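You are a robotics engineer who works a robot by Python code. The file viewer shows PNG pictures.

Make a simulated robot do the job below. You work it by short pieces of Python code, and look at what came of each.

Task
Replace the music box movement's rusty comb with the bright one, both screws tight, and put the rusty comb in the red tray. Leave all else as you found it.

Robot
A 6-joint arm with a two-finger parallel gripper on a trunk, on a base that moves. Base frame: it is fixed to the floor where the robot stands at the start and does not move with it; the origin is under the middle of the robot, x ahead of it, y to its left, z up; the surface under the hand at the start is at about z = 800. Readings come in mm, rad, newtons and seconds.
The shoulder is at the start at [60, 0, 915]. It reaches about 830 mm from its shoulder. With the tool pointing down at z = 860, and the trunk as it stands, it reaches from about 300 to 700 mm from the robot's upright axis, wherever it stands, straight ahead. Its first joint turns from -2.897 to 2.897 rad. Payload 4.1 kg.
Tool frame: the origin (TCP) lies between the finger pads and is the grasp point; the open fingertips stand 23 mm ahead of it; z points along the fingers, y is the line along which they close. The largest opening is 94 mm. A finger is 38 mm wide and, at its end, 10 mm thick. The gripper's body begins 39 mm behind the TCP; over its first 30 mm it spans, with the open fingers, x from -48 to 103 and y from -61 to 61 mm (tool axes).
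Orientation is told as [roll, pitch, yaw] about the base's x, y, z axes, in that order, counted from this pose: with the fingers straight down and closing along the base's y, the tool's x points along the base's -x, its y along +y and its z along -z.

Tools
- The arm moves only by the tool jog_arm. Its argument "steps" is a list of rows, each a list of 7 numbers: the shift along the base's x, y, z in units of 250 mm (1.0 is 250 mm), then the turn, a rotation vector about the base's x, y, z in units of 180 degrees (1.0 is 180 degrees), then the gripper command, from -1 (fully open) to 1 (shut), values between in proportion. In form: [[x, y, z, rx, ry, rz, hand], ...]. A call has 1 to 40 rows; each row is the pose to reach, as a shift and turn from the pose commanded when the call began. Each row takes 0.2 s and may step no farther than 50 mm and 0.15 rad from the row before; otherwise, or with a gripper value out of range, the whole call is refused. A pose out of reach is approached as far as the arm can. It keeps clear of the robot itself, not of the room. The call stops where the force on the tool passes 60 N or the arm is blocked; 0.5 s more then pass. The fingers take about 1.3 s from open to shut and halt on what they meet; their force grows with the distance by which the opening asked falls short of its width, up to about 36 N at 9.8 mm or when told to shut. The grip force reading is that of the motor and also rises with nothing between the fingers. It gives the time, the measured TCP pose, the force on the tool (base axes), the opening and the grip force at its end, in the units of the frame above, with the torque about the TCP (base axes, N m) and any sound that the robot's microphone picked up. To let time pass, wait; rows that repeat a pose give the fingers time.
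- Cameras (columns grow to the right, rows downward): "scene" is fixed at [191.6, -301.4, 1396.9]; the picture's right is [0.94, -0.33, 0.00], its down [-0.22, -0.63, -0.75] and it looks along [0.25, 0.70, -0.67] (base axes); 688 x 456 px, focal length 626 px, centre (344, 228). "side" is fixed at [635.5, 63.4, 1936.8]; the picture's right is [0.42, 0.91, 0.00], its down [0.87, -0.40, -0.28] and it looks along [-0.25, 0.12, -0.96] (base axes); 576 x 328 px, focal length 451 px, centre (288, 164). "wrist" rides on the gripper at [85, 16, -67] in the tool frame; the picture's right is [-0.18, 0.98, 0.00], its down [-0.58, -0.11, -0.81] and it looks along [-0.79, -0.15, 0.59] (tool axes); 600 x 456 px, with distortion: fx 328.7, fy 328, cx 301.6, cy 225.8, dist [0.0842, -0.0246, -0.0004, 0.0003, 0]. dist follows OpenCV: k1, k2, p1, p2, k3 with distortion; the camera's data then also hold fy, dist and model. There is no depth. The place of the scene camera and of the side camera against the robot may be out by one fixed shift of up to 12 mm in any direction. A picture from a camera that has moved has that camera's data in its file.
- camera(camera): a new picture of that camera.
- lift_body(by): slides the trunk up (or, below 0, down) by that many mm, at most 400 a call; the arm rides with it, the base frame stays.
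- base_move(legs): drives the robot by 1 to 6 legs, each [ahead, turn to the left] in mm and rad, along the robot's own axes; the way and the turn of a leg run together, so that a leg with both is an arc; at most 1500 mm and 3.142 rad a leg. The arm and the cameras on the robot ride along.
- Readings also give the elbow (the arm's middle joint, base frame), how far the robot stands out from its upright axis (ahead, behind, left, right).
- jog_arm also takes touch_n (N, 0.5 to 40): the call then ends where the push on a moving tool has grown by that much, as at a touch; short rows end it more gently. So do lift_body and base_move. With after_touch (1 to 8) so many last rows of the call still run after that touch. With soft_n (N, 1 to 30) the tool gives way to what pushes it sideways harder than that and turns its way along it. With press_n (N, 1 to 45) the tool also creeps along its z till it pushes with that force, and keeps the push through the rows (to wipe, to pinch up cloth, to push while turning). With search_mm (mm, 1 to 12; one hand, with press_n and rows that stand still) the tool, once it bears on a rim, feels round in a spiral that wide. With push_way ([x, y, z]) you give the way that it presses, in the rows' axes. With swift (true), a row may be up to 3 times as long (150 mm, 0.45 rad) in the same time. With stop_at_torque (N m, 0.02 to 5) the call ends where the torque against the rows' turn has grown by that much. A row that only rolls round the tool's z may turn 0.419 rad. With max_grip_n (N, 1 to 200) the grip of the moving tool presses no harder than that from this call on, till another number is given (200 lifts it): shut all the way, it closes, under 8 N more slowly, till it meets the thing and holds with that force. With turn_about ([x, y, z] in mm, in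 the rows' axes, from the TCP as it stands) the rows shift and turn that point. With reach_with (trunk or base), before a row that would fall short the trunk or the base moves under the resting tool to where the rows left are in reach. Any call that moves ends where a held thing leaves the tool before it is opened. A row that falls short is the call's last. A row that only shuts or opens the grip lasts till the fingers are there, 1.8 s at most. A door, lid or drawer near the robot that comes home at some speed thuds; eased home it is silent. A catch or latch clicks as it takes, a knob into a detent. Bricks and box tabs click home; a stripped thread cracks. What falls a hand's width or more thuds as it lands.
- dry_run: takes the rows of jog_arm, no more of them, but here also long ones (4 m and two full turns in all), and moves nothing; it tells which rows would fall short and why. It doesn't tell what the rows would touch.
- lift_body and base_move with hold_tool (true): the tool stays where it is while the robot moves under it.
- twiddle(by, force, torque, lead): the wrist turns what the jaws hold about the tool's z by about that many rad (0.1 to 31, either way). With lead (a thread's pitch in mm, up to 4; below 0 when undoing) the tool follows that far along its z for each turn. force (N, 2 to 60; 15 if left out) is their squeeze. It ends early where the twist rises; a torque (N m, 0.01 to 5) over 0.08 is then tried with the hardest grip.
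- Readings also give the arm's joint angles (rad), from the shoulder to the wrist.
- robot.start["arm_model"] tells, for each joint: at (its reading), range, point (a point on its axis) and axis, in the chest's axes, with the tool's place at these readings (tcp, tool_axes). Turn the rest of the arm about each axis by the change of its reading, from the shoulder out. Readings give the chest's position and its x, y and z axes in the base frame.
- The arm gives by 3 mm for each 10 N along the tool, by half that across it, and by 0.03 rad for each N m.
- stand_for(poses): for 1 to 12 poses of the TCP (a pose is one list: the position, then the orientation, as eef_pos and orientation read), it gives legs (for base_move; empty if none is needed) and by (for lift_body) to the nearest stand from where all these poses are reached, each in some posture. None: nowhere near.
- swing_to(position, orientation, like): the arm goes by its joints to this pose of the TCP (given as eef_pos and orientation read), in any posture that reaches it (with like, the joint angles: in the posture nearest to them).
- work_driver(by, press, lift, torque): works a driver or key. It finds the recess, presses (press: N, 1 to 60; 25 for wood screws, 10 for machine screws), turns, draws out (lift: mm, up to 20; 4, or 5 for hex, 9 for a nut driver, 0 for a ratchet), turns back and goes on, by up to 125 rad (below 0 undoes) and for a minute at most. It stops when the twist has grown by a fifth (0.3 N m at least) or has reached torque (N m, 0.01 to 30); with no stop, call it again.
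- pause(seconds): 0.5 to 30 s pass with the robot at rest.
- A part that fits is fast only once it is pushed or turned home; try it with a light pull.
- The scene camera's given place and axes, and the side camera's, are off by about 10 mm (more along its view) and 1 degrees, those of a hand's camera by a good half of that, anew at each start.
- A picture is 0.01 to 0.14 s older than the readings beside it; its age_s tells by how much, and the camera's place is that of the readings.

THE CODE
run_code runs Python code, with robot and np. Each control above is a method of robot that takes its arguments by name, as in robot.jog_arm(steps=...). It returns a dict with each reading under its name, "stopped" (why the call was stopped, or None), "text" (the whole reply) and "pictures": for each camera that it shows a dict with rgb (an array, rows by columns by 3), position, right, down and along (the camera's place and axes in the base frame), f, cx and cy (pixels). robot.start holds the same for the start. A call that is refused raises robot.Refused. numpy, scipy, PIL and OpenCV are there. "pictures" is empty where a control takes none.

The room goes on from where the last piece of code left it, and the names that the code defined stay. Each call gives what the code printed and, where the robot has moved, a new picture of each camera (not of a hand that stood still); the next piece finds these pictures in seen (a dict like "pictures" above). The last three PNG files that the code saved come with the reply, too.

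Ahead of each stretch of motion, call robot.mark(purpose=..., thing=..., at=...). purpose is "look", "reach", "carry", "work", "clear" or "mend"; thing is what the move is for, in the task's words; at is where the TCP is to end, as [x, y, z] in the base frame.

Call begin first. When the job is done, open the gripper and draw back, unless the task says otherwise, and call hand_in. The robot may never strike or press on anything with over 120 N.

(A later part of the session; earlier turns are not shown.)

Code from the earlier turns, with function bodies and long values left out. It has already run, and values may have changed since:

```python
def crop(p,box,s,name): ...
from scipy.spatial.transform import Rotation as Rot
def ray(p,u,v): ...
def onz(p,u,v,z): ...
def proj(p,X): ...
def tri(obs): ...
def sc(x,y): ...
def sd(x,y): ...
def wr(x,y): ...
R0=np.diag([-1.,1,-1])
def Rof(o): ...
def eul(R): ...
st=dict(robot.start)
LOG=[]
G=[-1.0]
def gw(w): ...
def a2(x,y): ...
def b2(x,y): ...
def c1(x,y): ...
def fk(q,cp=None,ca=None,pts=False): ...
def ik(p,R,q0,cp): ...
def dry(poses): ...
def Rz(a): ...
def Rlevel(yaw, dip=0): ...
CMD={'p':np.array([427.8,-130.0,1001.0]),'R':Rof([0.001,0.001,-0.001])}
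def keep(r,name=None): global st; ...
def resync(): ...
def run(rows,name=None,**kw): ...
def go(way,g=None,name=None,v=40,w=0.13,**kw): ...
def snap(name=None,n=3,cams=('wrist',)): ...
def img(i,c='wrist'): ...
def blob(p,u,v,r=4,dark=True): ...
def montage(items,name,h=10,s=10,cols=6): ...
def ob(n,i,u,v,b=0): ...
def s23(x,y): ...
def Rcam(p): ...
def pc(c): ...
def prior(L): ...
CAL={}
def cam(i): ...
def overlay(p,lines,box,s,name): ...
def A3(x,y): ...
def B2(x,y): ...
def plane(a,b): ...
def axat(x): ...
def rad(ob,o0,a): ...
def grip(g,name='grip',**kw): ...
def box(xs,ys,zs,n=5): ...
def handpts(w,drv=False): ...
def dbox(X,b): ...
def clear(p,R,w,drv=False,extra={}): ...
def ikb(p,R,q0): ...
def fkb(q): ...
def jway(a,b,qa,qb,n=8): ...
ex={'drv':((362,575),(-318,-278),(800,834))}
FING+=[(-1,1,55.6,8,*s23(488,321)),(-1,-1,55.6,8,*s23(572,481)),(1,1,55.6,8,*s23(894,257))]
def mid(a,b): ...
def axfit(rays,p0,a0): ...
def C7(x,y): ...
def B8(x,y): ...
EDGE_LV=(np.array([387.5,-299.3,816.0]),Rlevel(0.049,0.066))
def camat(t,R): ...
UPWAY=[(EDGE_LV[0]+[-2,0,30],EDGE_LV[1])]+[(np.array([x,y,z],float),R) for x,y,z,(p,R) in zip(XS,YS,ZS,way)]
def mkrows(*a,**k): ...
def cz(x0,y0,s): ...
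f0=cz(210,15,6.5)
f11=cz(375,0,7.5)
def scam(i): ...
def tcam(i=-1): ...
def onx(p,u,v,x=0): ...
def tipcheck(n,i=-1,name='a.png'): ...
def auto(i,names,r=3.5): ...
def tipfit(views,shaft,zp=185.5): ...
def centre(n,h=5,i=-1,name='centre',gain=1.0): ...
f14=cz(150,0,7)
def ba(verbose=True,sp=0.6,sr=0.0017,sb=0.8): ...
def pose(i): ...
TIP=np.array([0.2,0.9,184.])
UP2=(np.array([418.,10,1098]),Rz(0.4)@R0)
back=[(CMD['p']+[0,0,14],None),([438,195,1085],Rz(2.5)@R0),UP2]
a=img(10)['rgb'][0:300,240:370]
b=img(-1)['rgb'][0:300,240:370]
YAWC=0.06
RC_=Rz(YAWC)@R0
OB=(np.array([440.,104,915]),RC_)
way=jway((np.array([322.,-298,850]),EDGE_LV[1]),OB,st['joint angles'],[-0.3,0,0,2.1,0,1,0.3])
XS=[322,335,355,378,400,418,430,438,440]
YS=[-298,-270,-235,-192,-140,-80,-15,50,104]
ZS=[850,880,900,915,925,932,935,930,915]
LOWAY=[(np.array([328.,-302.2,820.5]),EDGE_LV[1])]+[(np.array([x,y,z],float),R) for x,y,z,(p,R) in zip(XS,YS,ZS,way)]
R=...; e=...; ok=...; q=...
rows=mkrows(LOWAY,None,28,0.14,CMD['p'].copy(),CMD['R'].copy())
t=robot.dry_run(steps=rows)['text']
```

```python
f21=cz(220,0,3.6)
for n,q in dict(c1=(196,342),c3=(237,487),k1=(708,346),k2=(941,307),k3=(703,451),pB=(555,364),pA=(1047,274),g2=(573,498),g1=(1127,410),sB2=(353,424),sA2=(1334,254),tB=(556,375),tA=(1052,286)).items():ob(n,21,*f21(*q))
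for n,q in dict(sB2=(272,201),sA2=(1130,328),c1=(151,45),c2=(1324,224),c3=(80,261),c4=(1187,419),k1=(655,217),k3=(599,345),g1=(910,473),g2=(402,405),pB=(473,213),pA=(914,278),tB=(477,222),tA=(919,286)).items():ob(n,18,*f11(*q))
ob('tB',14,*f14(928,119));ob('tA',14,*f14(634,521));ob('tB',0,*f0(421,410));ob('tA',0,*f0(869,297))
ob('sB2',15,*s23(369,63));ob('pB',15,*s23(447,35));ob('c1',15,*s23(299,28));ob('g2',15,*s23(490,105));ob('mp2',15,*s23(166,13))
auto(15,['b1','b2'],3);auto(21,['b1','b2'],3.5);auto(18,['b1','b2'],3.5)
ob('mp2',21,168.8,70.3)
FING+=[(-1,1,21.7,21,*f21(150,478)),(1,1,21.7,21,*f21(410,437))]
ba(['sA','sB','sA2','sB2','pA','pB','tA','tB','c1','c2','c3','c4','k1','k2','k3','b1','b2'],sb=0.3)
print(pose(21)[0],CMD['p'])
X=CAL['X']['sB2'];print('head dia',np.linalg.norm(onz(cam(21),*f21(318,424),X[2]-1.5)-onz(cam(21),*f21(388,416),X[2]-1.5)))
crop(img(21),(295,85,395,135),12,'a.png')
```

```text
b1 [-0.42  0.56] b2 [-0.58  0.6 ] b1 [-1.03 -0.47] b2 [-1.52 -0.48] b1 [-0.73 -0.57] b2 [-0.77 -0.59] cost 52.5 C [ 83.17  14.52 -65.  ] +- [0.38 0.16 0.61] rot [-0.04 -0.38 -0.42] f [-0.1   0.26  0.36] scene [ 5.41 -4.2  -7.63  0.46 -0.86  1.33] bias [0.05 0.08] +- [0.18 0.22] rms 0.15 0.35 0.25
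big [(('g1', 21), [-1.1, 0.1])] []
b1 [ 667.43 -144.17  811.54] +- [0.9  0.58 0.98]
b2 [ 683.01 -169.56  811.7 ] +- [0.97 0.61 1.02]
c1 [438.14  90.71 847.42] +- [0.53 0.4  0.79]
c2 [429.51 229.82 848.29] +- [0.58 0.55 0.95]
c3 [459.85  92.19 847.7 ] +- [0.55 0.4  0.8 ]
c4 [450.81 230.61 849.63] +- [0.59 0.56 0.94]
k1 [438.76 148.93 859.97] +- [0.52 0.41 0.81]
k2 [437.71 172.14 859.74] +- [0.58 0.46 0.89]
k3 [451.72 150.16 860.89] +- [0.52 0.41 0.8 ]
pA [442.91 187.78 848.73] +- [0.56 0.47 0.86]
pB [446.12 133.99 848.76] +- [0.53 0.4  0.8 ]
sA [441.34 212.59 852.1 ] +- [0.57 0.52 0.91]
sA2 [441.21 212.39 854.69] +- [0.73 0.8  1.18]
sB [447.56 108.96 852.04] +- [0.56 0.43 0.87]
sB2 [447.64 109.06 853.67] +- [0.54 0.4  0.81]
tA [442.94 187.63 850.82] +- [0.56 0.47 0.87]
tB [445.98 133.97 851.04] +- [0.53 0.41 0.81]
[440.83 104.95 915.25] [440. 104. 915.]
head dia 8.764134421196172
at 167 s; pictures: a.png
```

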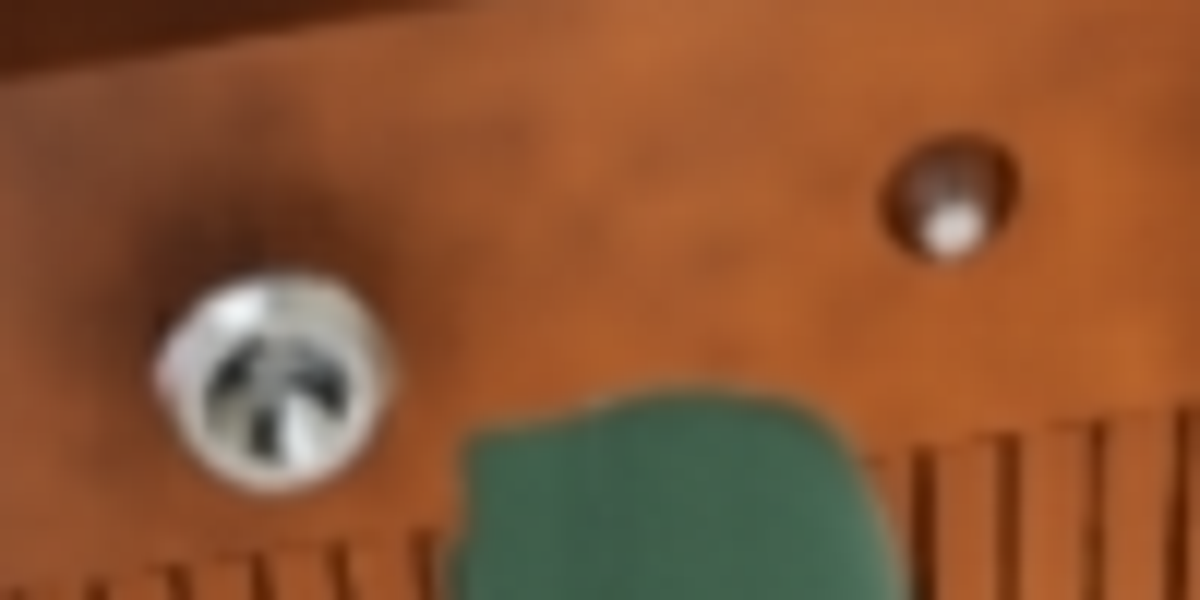

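```python
go([([447.2,108.6,890],RC_),([447.2,108.6,873.4],RC_)],name='at sB',v=12)
snap('at sB',3,('wrist','scene'))
t,R=pose(-1)
overlay(cam(-1),[[CAL['X'][n]] for n in('sA2','sB2','pA','pB','c1','c2','c3','c4','g1','g2','k1','k2','k3','mp2')]+[t+np.linspace([-19,0,20],[19,0,20],9)@R.T,t+np.linspace([0,-11,20],[0,11,20],9)@R.T],(130,90,600,260),2.9,'a.png')
crop(img(-1),(290,160,360,210),14,'b.png')
```

```text
at sB t 168.7 pos [447.3, 108.5, 873.4] ori [0.001, 0.001, 0.054] cmd [447.2 108.6 873.4] fk [454.87 106.89 868.68] F [0.3, 0.0, 0.0] M [-0.02, 0.02, -0.01] w 21.7 ff 0.1 stop None
snap at sB 22 cam in tool [ 85.46  17.3  -67.4 ]
at 169 s; pictures: scene, wrist, side, a.png, b.png
```

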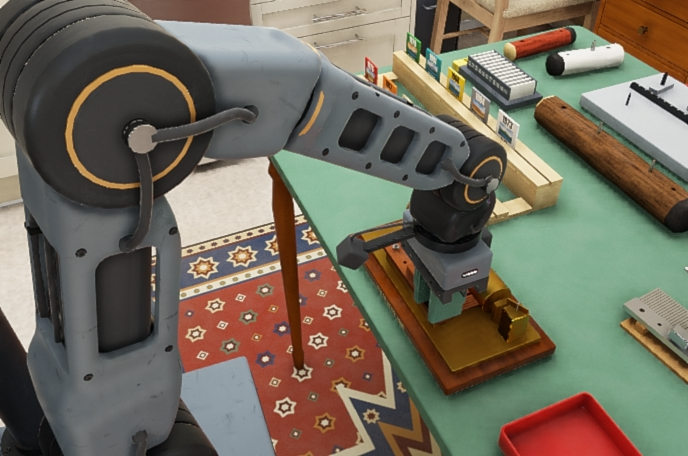

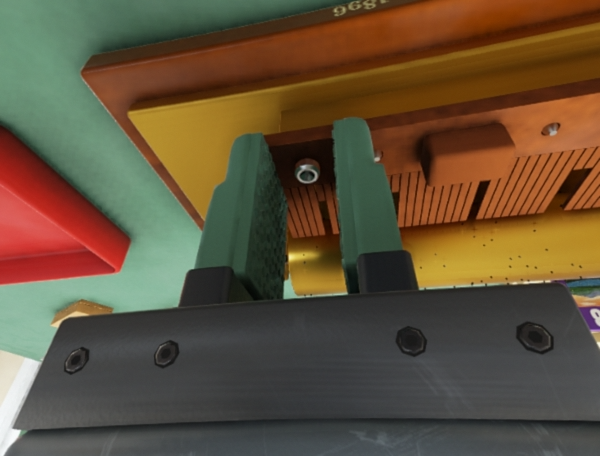

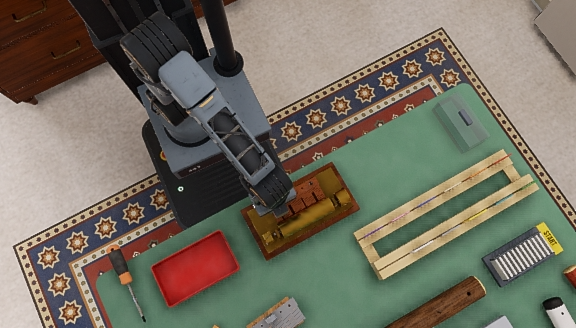

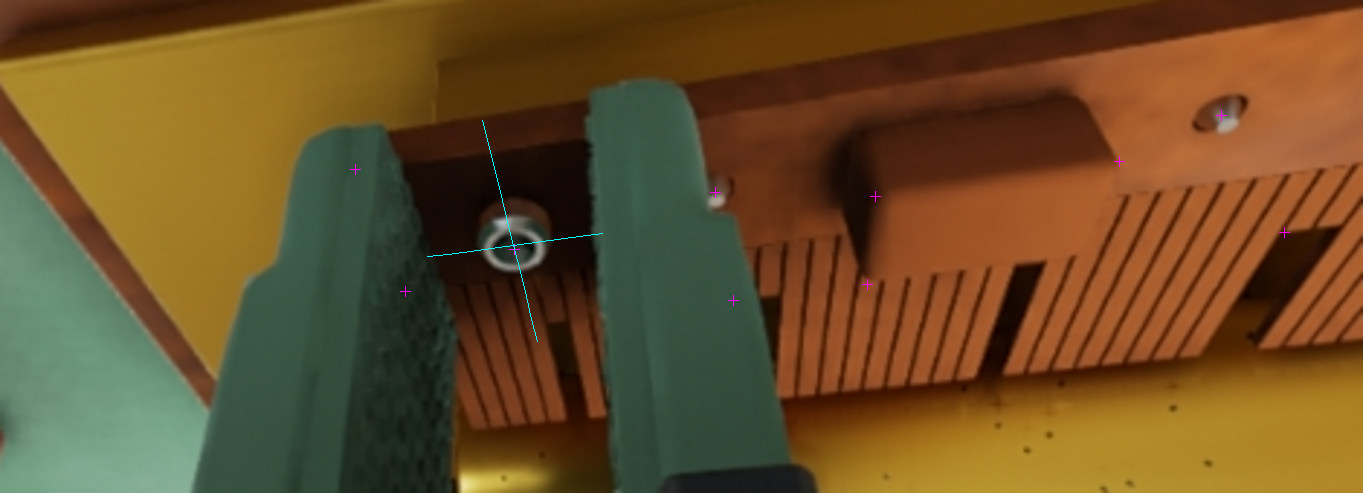

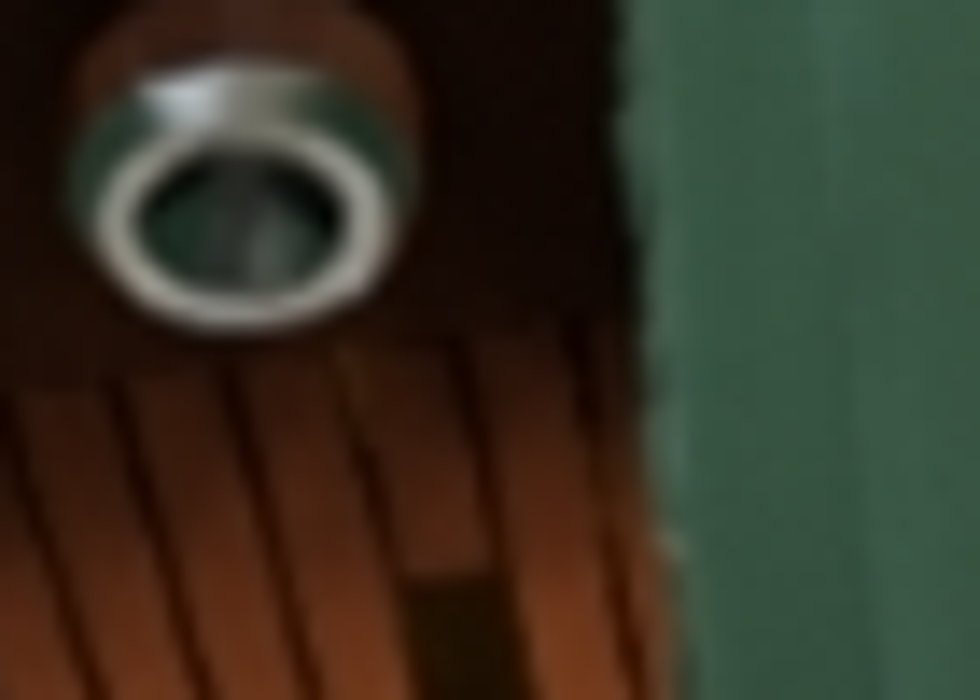

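```python
f22=cz(130,90,2.9)
ob('sB2',22,*cz(290,160,14)(241,222));ob('pA',22,*f22(1221,114));ob('tA',22,*f22(1227,124));ob('k1',22,*f22(872,194));ob('k3',22,*f22(864,283));ob('k2',22,*f22(1118,161))
robot.mark(purpose='work',thing='screw',at=[447.2,108.6,876])
r=robot.twiddle(by=-31,force=15,lead=-0.8);keep(r,'twiddle B');print(r['joint angles'])
snap('tw B',3,('wrist','scene'));crop(img(-1),(240,100,390,230),8,'a.png')
```

```text
twiddle B t 214.9 pos [449.0, 107.8, 881.5] ori [-0.003, -0.013, 2.87] cmd [447.2 108.6 873.4] fk [455.63 105.95 876.13] F [0.1, 0.2, 0.4] M [0.01, 0.02, 0.01] w 8.0 ff 25.5 stop it has come off its thread and is still held
    fingers rolled: -21.642
    strokes: 8
    stopped: it has come off its thread and is still held
[-0.305, 0.08, 0.0, 2.121, 0.012, 0.956, -2.573]
snap tw B 23 cam in tool [ 83.35  15.17 -66.73]
at 215 s; pictures: scene, wrist, side, a.png
```

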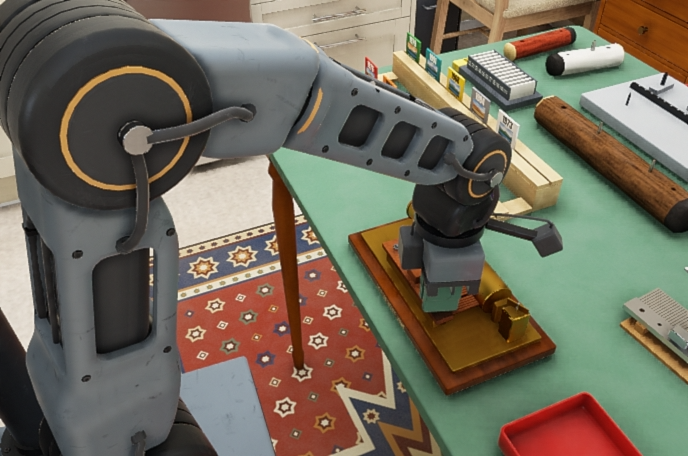

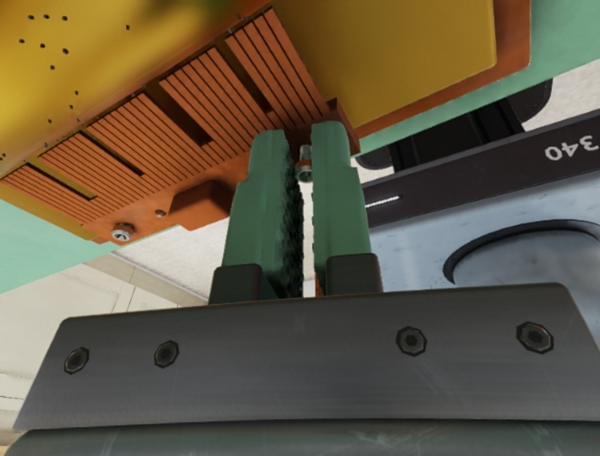

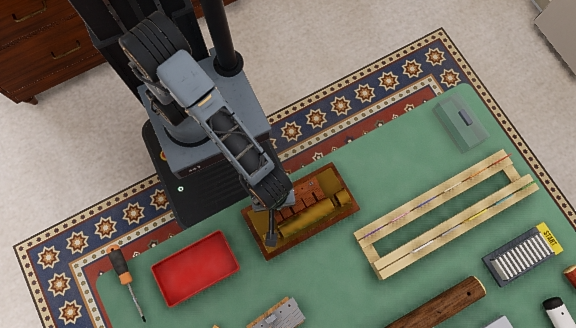

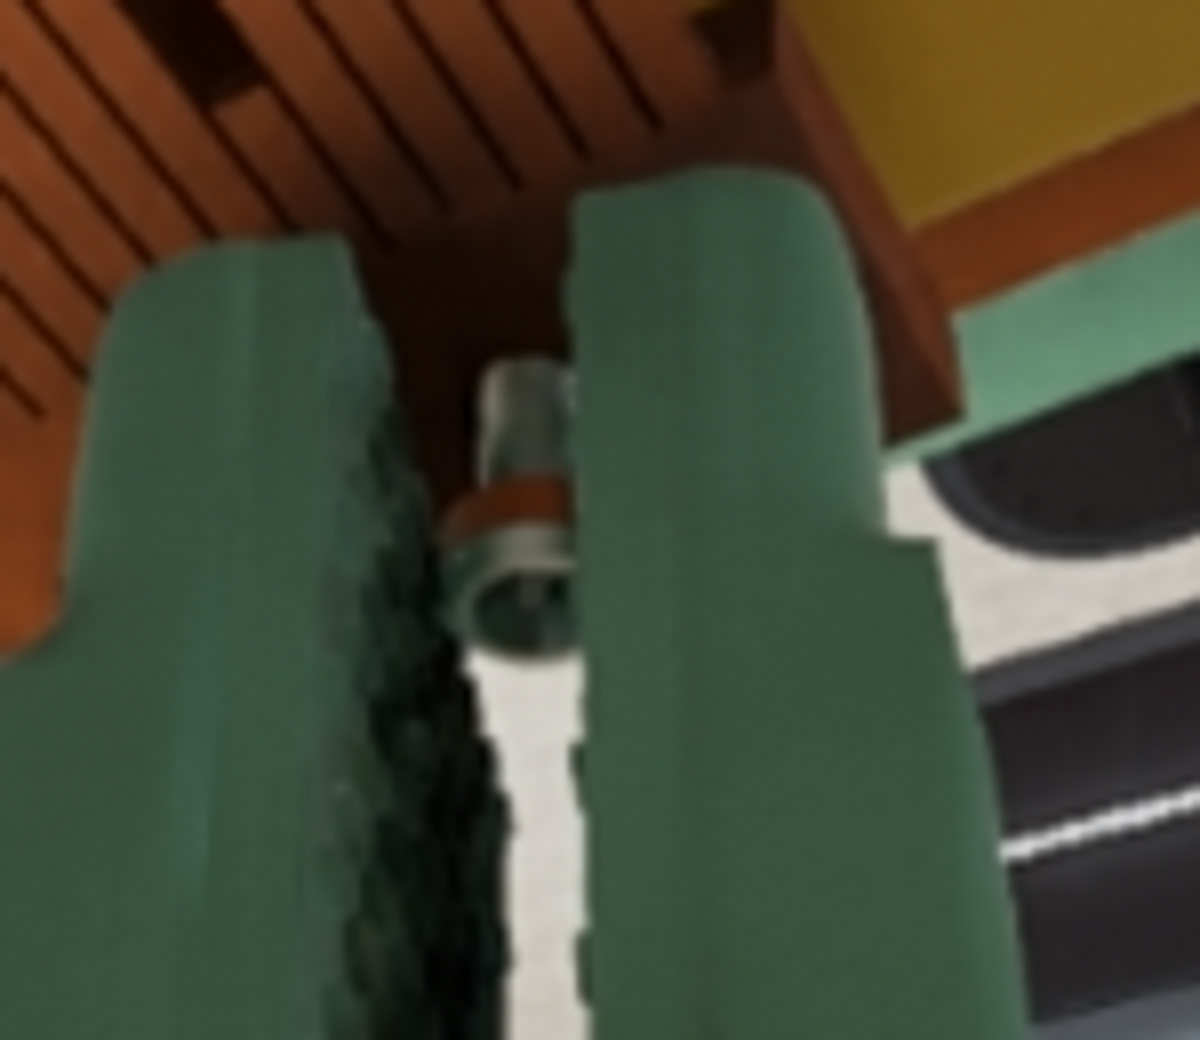

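```python
resync();CMD['p']=prior(LOG[23])[0]
del LOG[23]['cmd']
overlay(cam(23),[[CAL['X'][n]] for n in('sA2','pA','tA','c1','c2','c3','c4','g1','g2','k1','k2','k3','mp2')],(60,50,400,260),4,'b.png')
RBL=Rz(1.0)@R0
b1=CAL['X']['b1']
robot.mark(purpose='carry',thing='screw',at=[b1[0],b1[1],836])
p=CMD['p']
rows=mkrows([(p+[0,0,12],None)],1.0,6,0.14,CMD['p'].copy(),CMD['R'].copy(),False)
rows2=mkrows([(p+[0,0,12],None),(p+[0,0,45],None),([490,55,945],Rz(2.4)@R0),([640,-115,900],Rz(1.2)@R0),([b1[0],b1[1],872],RBL)],1.0,30,0.14,CMD['p'].copy(),CMD['R'].copy())
rows=rows+rows2[1:];t=robot.dry_run(steps=rows)['text'];print(len(rows),t)
run(rows,'above b1',max_grip_n=25);snap('above b1')
overlay(cam(-1),[[CAL['X'][n]] for n in('b1','b2','bc1','nhA','nhB','npA','npB','nc')],(0,0,600,300),2.3,'a.png')
crop(img(-1),(270,95,340,195),12,'c.png')
```

```text
18 every row is in reach
above b1 t 219.0 pos [667.1, -145.9, 871.7] ori [-0.001, 0.0, 0.996] cmd [ 667.43 -144.17  872.  ] fk [ 673.65 -146.9   864.53] F [0.1, -0.3, -0.1] M [0.0, -0.01, 0.03] w 8.0 ff 25.7 stop None
snap above b1 24 cam in tool [ 83.71  16.96 -66.12]
at 219 s; pictures: scene, wrist, side, b.png, a.png, c.png
```

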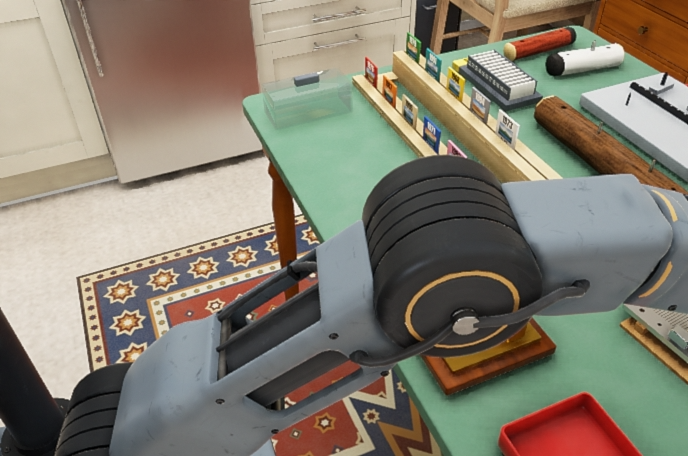

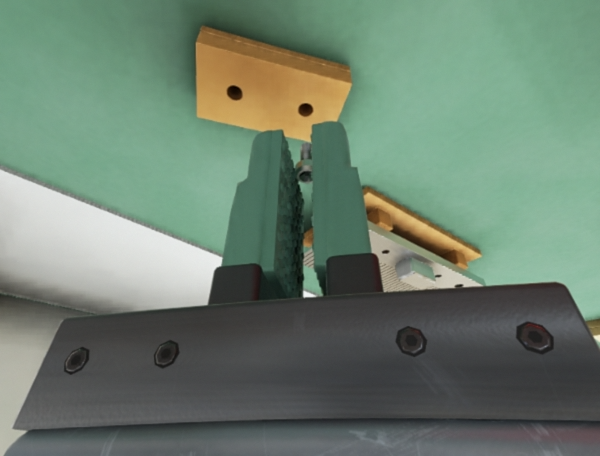

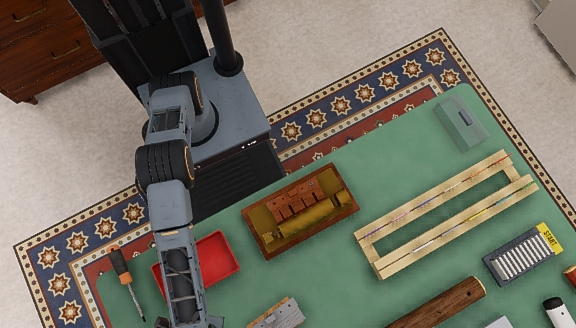

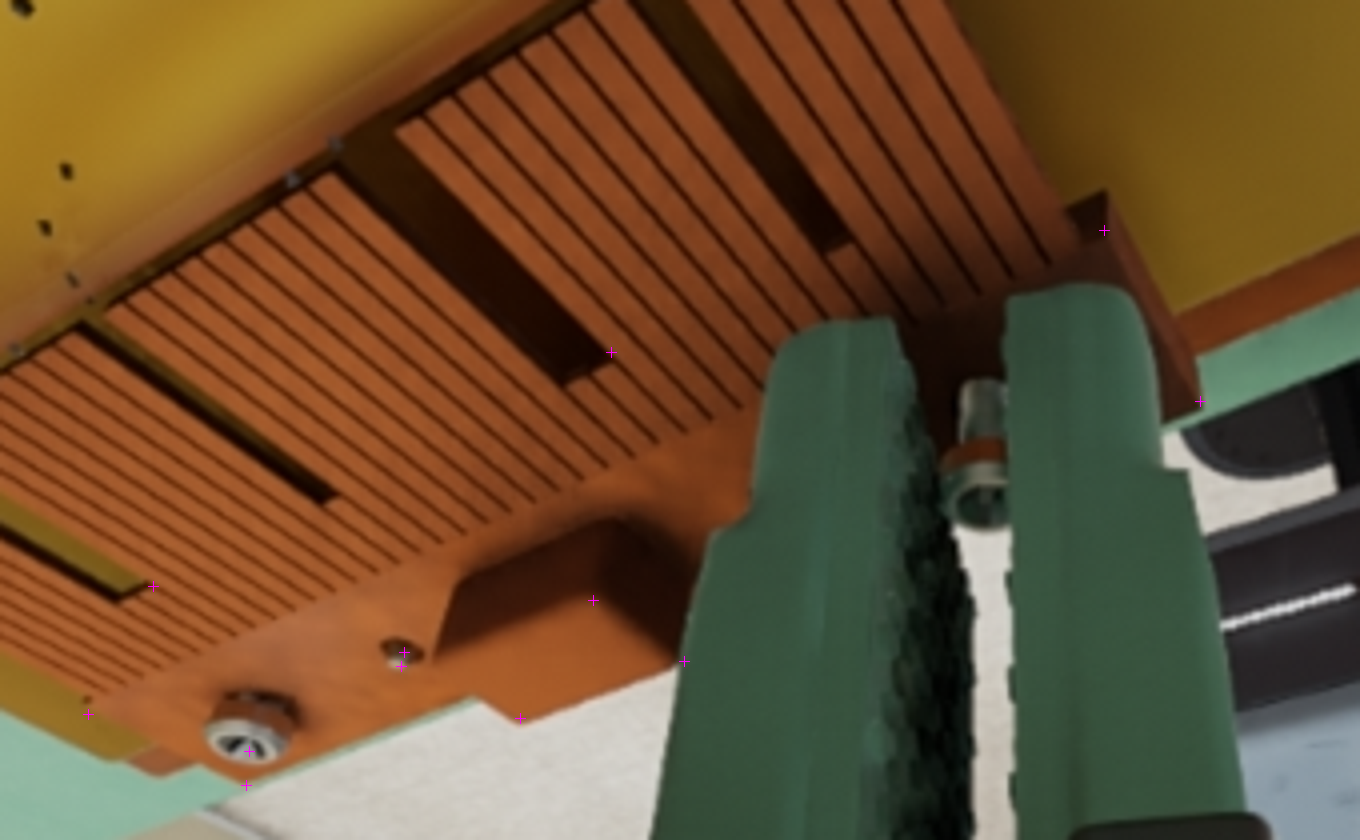

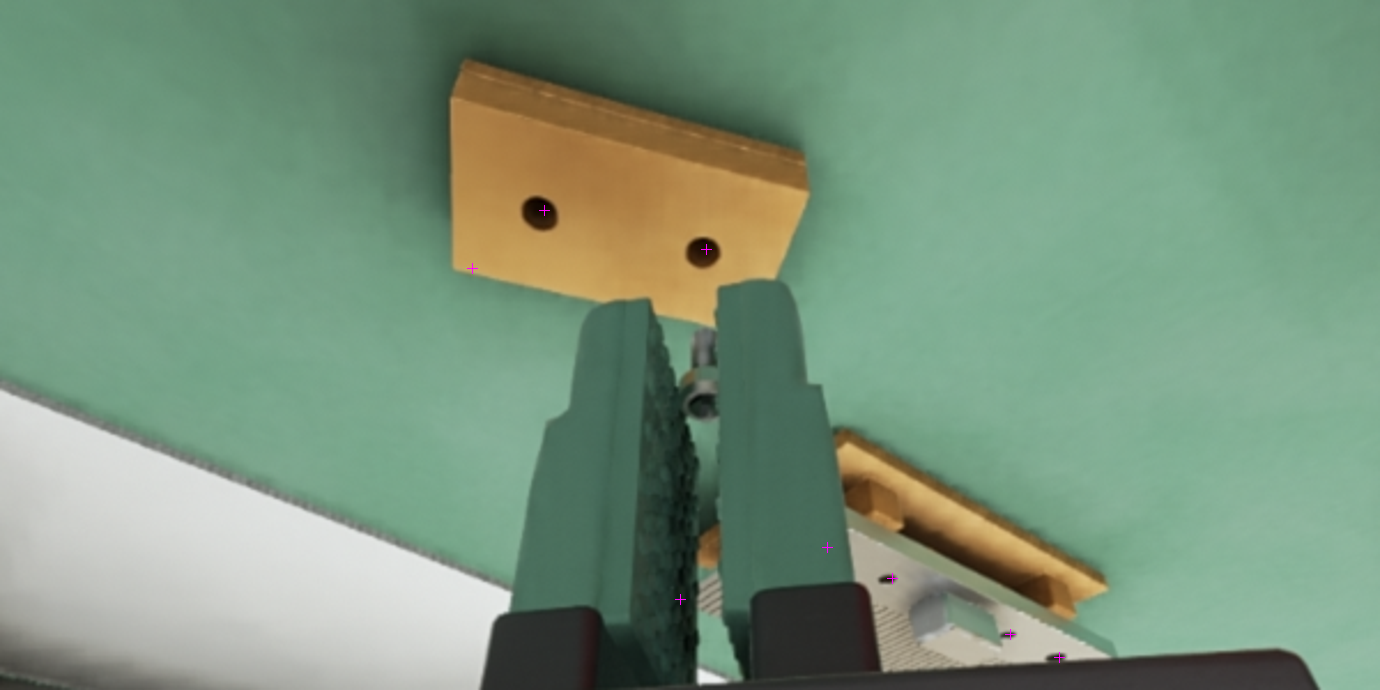

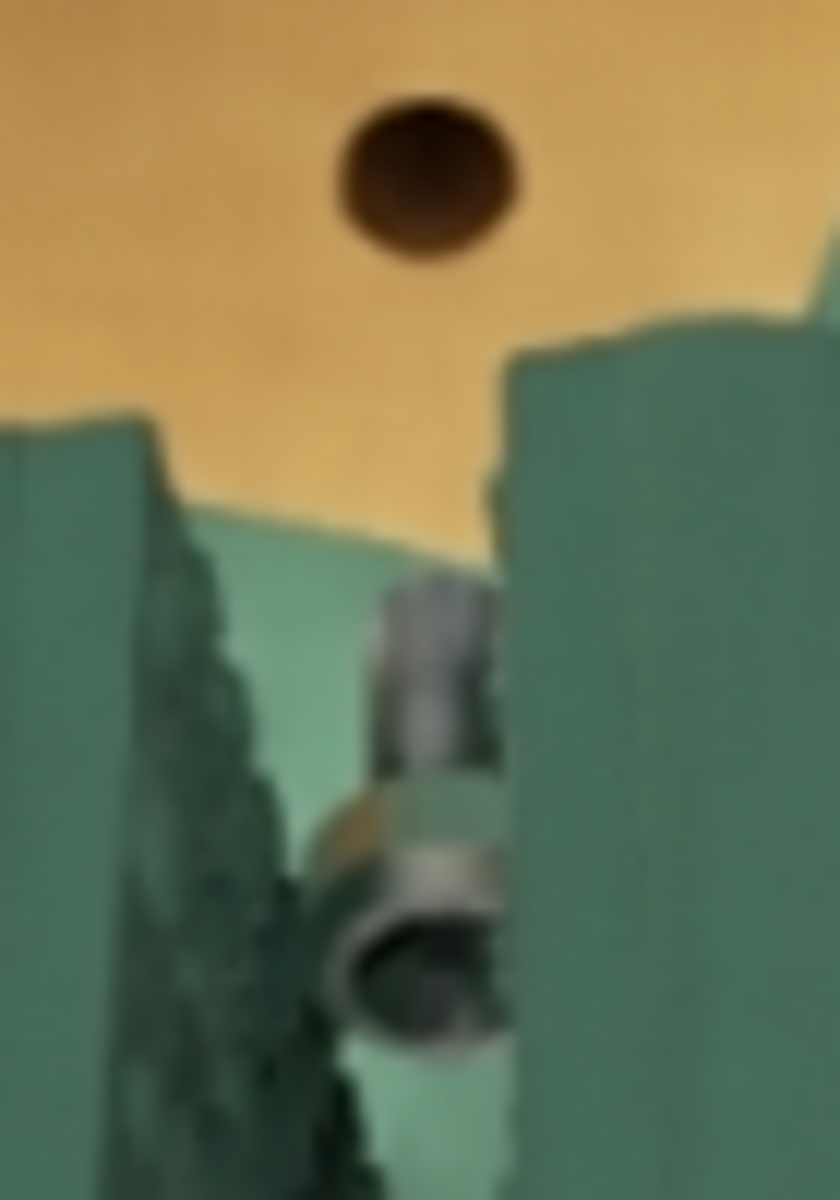

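```python
f23=cz(60,50,4)
for n,q in dict(g2=(615,359),g1=(151,586),pA=(401,651),tA=(398,665),sA2=(244,748),k2=(521,725),c1=(1203,408),c2=(243,784)).items():ob(n,23,*f23(*q))
def holec(p,u,v,r=12):
    g=p['rgb'].astype(float).mean(2);yy,xx=np.mgrid[0:g.shape[0],0:g.shape[1]]
    for _ in range(3):
        d=np.hypot(xx-u,yy-v);bg=np.median(g[(d>r-1.5)&(d<=r)]);w=np.clip((0.85*bg-g)/(0.3*bg),0,1)*(d<=r)
        u=(w*xx).sum()/w.sum();v=(w*yy).sum()/w.sum()
    return float(u),float(v)
ob('b1',24,*holec(img(24),*s23(703,252)));ob('b2',24,*holec(img(24),*s23(540,213)));ob('bc1',24,*s23(453,268))
ob('npB',24,*s23(888,580),5);ob('npA',24,*s23(1008,635),3.5)
FING+=[(-1,1,8.0,24,*cz(270,95,12)(150,411)),(1,1,8.0,24,*cz(270,95,12)(505,355))]
ba(['sA2','sB2','b1','b2','bc1'],sb=0.3)
def intool(n,i=-1):
    t,R=pose(i);return R.T@((CAL['X'][n] if isinstance(n,str) else np.array(n))-t)
print('hole in tool at 23',intool([*CAL['X']['sB2'][:2],848.2],23),'pose',pose(23)[0],pose(23)[1][:,2]*1000)
print('head at 22',intool('sB2',22))
fz=cz(270,95,12)
for z in(19,20,21):print('head top',onz(tcam(24),*fz(440,975),z))
for z in(32,33,34,35):print('tip near rim',onz(tcam(24),*fz(440,565),z))
print('hole dia',np.linalg.norm(onz(cam(24),*fz(335,180),811.5)-onz(cam(24),*fz(521,178),811.5)))
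print('pose',pose(24)[0],CMD['p'],'b1 in tool',intool('b1',24))
```

```text
cost 65.8 C [ 83.2   14.55 -65.  ] +- [0.28 0.14 0.57] rot [-0.03 -0.39 -0.49] f [-0.08  0.28  0.4 ] scene [ 5.29 -4.08 -7.52  0.44 -0.84  1.31] bias [0.08 0.06] +- [0.15 0.18] rms 0.16 0.32 0.26
big [(('g1', 21), [-1.2, 0.1])] []
b1 [ 667.57 -144.14  811.63] +- [0.59 0.43 0.8 ]
b2 [ 683.38 -169.66  811.67] +- [0.66 0.43 0.86]
bc1 [ 704.19 -174.13  812.33] +- [0.96 0.47 1.13]
sA2 [441.59 212.92 854.01] +- [0.38 0.41 0.72]
sB2 [447.61 109.12 853.87] +- [0.38 0.3  0.7 ]
hole in tool at 23 [-0.46 -0.23 32.68] pose [448.39 108.53 880.87] [ -11.91    7.48 -999.9 ]
head at 22 [-0.24 -0.11 19.76]
head top [ 0.29 -0.1  19.  ]
head top [-0.7  -0.28 20.  ]
head top [-1.69 -0.45 21.  ]
tip near rim [ 4.73  0.7  32.  ]
tip near rim [ 3.92  0.56 33.  ]
tip near rim [ 3.11  0.42 34.  ]
tip near rim [ 2.3   0.27 35.  ]
hole dia 6.6716267702895635
pose [ 666.47 -144.54  871.56] [ 667.43 -144.17  872.  ] b1 in tool [-0.8  -0.73 59.92]
at 219 s; pictures: none, as the robot has not moved
```

```python
STIP=np.array([-0.5,-0.25,35.3])
go([([667.5,-144.3,850],RBL)],name='near b1',v=12);snap('near b1')
def circ(c,r,R=np.eye(3)):
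    a=np.linspace(0,2*np.pi,25);return np.array(c)+np.stack([r*np.cos(a),r*np.sin(a),0*a],1)@R.T
def screwcheck(h,rad_=3.3,i=-1,name='a.png'):
    t,R=pose(i);X=t+R@STIP;h=CAL['X'][h] if isinstance(h,str) else np.array(h)
    print('pose',t,'cmd',CMD['p'],'lean',R[:2,2]*1000,'tip-hole',X-h)
    overlay(cam(i),[circ([X[0],X[1],h[2]],2.5)],(280,115,330,190),14,name);return X-h
ob('b2',25,*holec(img(25),*proj(cam(25),CAL['X']['b2']),14))
overlay(cam(25),[[CAL['X'][n]] for n in('b1','b2','bc1')],(160,30,380,190),5,'b.png')
ba(['b1','b2'],sb=0.3);screwcheck('b1')
```

```text
near b1 t 219.8 pos [666.5, -145.0, 848.9] ori [-0.001, -0.001, 0.999] cmd [ 667.5 -144.3  850. ] fk [ 673.25 -146.79  843.21] F [-0.2, -0.2, -1.0] M [0.04, 0.02, 0.01] w 8.0 ff 25.6 stop None
snap near b1 25 cam in tool [ 83.44  17.9  -67.5 ]
cost 66.0 C [ 83.22  14.54 -64.99] +- [0.27 0.14 0.57] rot [-0.04 -0.38 -0.49] f [-0.08  0.28  0.41] scene [ 5.17 -4.12 -7.65  0.46 -0.82  1.27] bias [0.09 0.02] +- [0.15 0.17] rms 0.16 0.32 0.26
big [(('g1', 21), [-1.3, 0.1])] []
b1 [ 667.68 -144.1   811.71] +- [0.52 0.39 0.78]
b2 [ 683.5  -169.61  811.75] +- [0.58 0.39 0.82]
pose [ 666.42 -144.04  849.29] cmd [ 667.5 -144.3  850. ] lean [1.36 2.12] tip-hole [-0.74  0.42  2.29]
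at 220 s; pictures: scene, wrist, side, b.png, a.png
```

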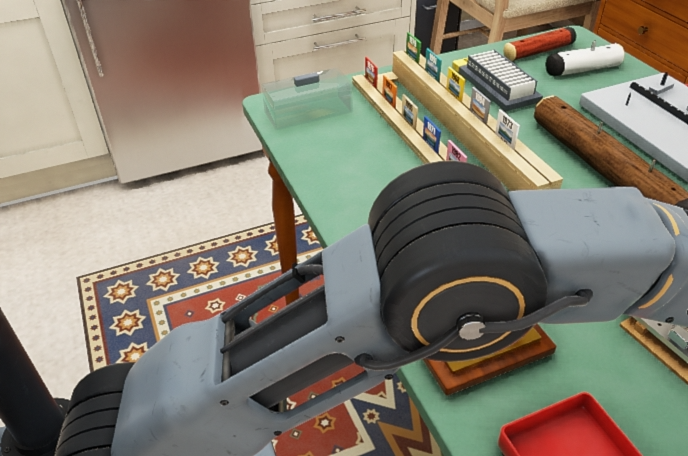

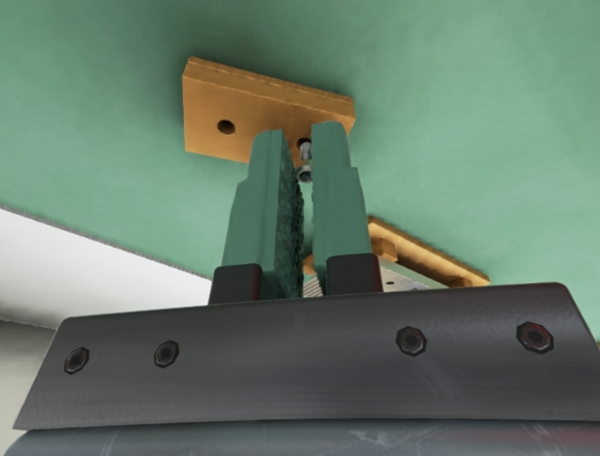

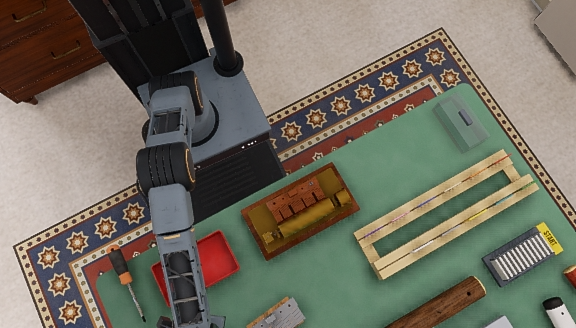

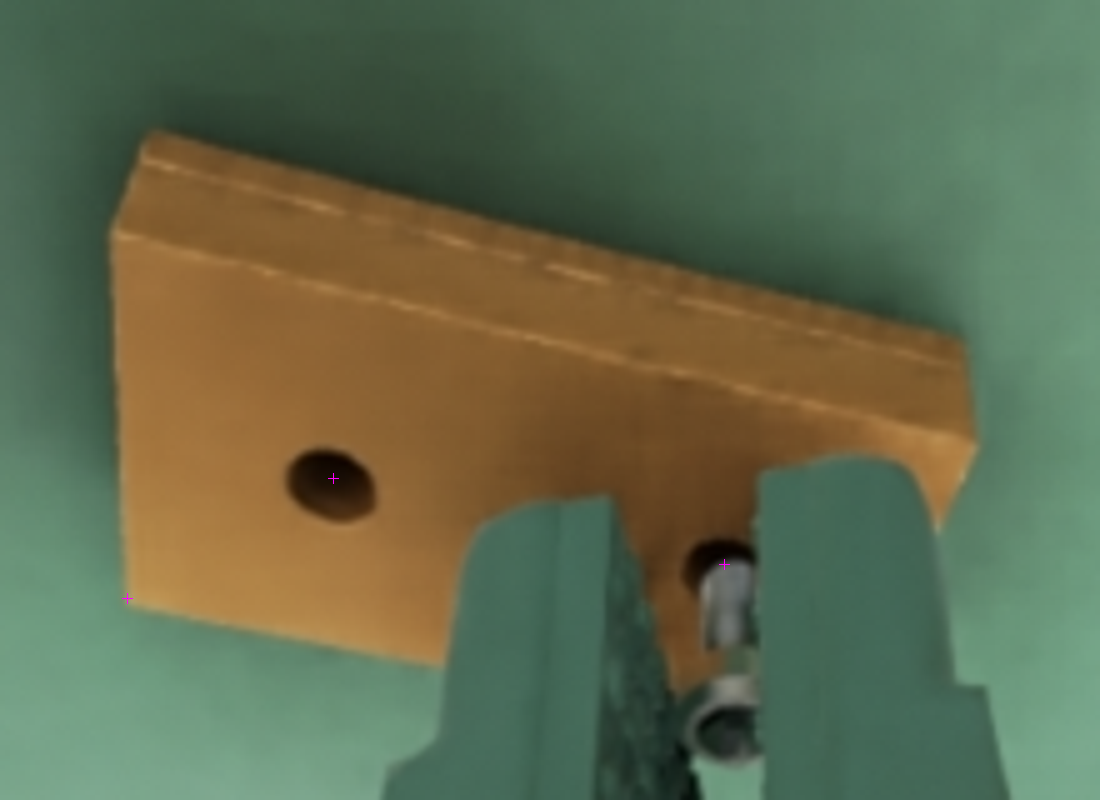

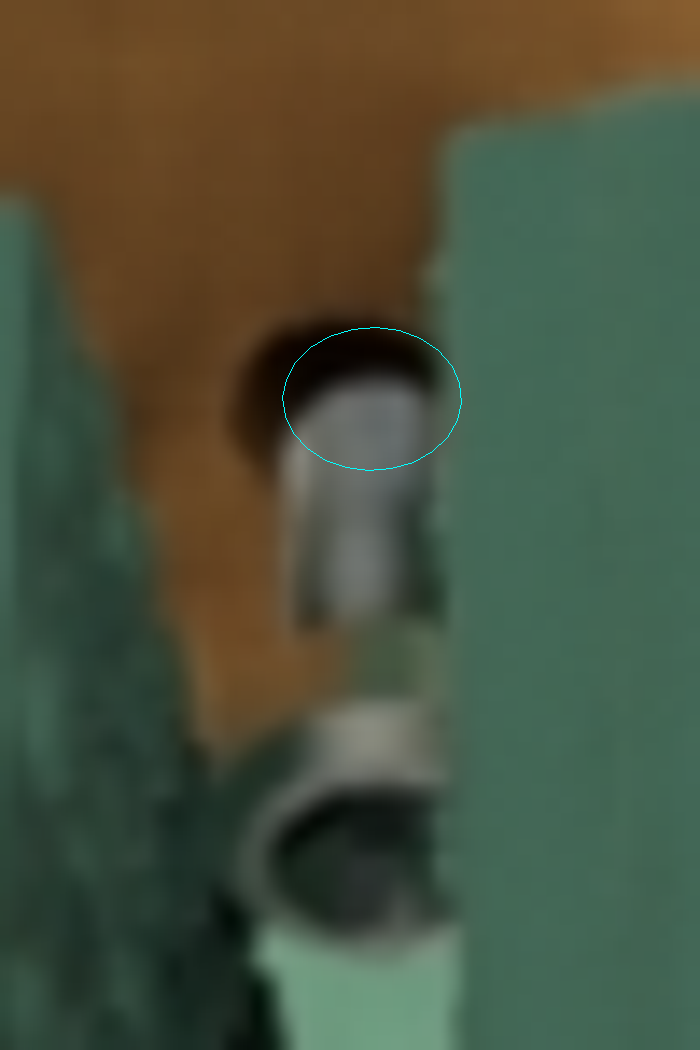

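```python
r=go([([668.2,-144.7,849.3],RBL),([668.2,-144.7,837.5],RBL)],name='into b1',v=1.5,touch_n=2)
snap('in b1');ob('b2',26,*holec(img(26),*proj(cam(26),CAL['X']['b2']),15));crop(img(-1),(160,50,380,210),5,'b.png');print(pose(-1)[0])
```

```text
into b1 t 222.4 pos [667.4, -145.3, 839.2] ori [-0.003, -0.002, 0.999] cmd [ 668.2 -144.7  837.5] fk [ 674.9  -145.97  832.49] F [0.4, -1.1, 2.2] M [0.02, -0.01, 0.0] w 8.0 ff 25.9 stop stopped in row 10: the force on the tool changed by as much as was asked; the commanded pose now lies on the row's line, as far along as the tool got
    stopped in row 10: the force on the tool changed by as much as was asked; the commanded pose now lies on the row's line, as far along as the tool got
snap in b1 26 cam in tool [ 83.33  16.96 -67.32]
[ 667.44 -144.58  839.36]
at 222 s; pictures: scene, wrist, side, b.png
```

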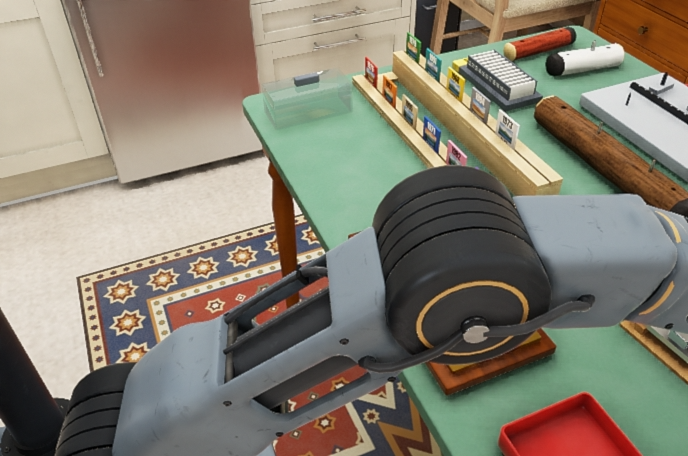

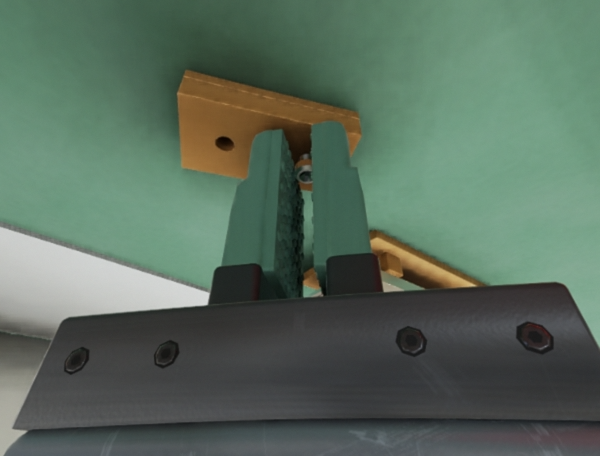

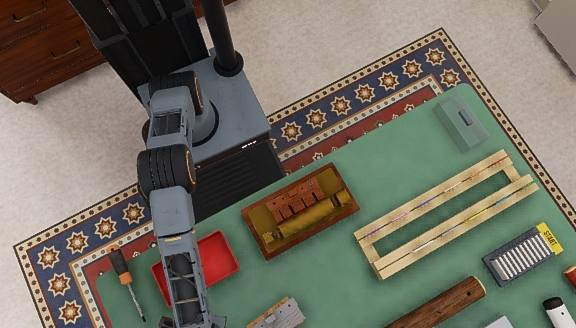

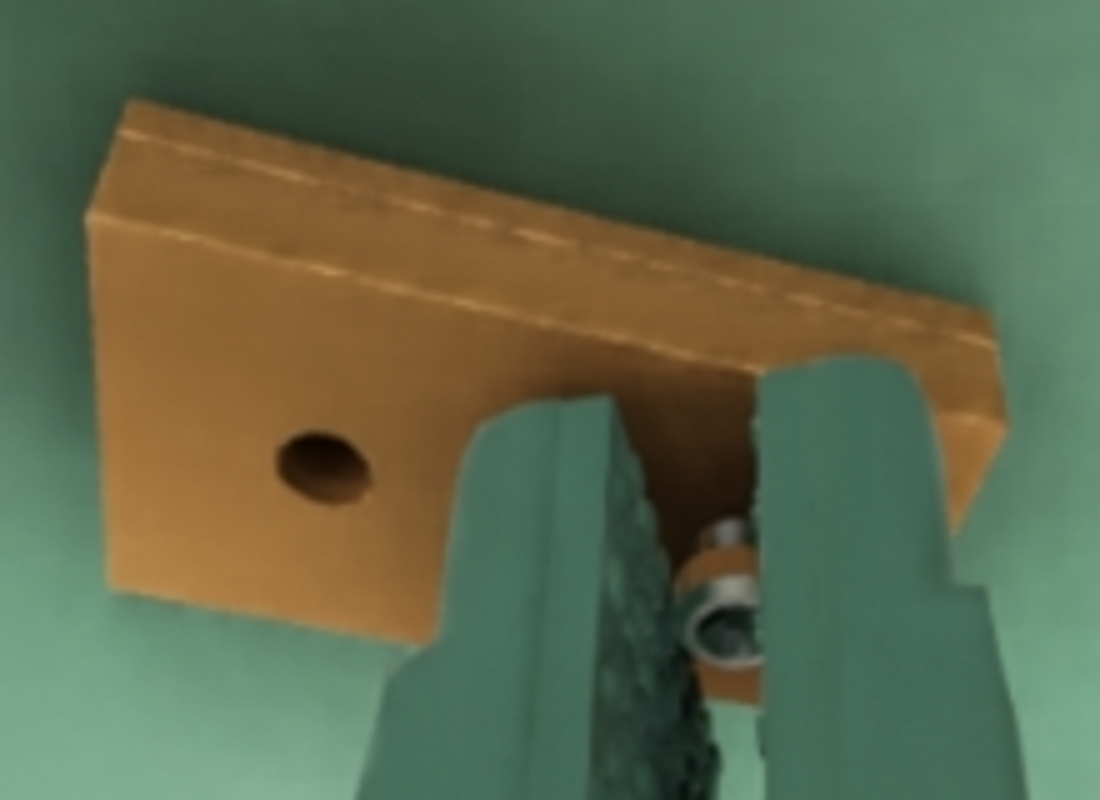

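```python
CMD['p']=np.array([668.2,-144.7,839.3]);CMD['R']=RBL
def run(rows,name=None,**kw):
    r=robot.jog_arm(steps=rows,**kw);G[0]=rows[-1][6]
    CMD['p']=CMD['p']+250*np.array(rows[-1][:3]);CMD['R']=Rot.from_rotvec(np.pi*np.array(rows[-1][3:6])).as_matrix()@CMD['R']
    keep(r,name)
    if r['stopped']:
        if "row's line" in r['stopped']:CMD['p'][2]=r['eef_pos'][2]
        else:resync()
    return r
robot.mark(purpose='clear',thing='screw',at=[667,-143,865])
grip(gw(21),'open');snap('b1 left');crop(img(-1),(160,50,380,210),4,'b.png')
robot.mark(purpose='reach',thing='screw',at=[441.5,212.8,873.5])
go([([667,-143,866],RBL),([630,-85,925],Rz(0.8)@R0),([475,165,935],Rz(0.15)@R0),([441.2,212.4,905],RC_),([441.2,212.4,885],RC_)],name='near sA',v=32)
snap('near sA',3,('wrist','scene'))
overlay(cam(-1),[[CAL['X'][n]] for n in('sA2','pA','pB','tA','tB','c1','c2','c3','c4','g1','g2','k1','k2','k3')],(0,100,400,250),3.4,'a.png')
```

```text
open t 223.2 pos [667.2, -145.0, 839.1] ori [-0.003, -0.004, 1.0] cmd [ 668.2 -144.7  839.3] fk [ 674.34 -145.82  832.33] F [0.0, -0.5, -1.1] M [0.0, 0.0, 0.01] w 20.7 ff 0.0 stop None
    mean force: [-0.18, 0.17, 1.0]
snap b1 left 27 cam in tool [ 83.18  17.04 -67.48]
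near sA t 227.1 pos [440.6, 210.6, 884.3] ori [-0.002, -0.003, 0.066] cmd [441.2 212.4 885. ] fk [448.29 210.05 879.58] F [-0.5, 0.0, 1.3] M [0.02, -0.01, 0.01] w 20.7 ff 0.1 stop None
snap near sA 28 cam in tool [ 85.16  16.93 -66.19]
at 227 s; pictures: scene, wrist, side, b.png, a.png
```

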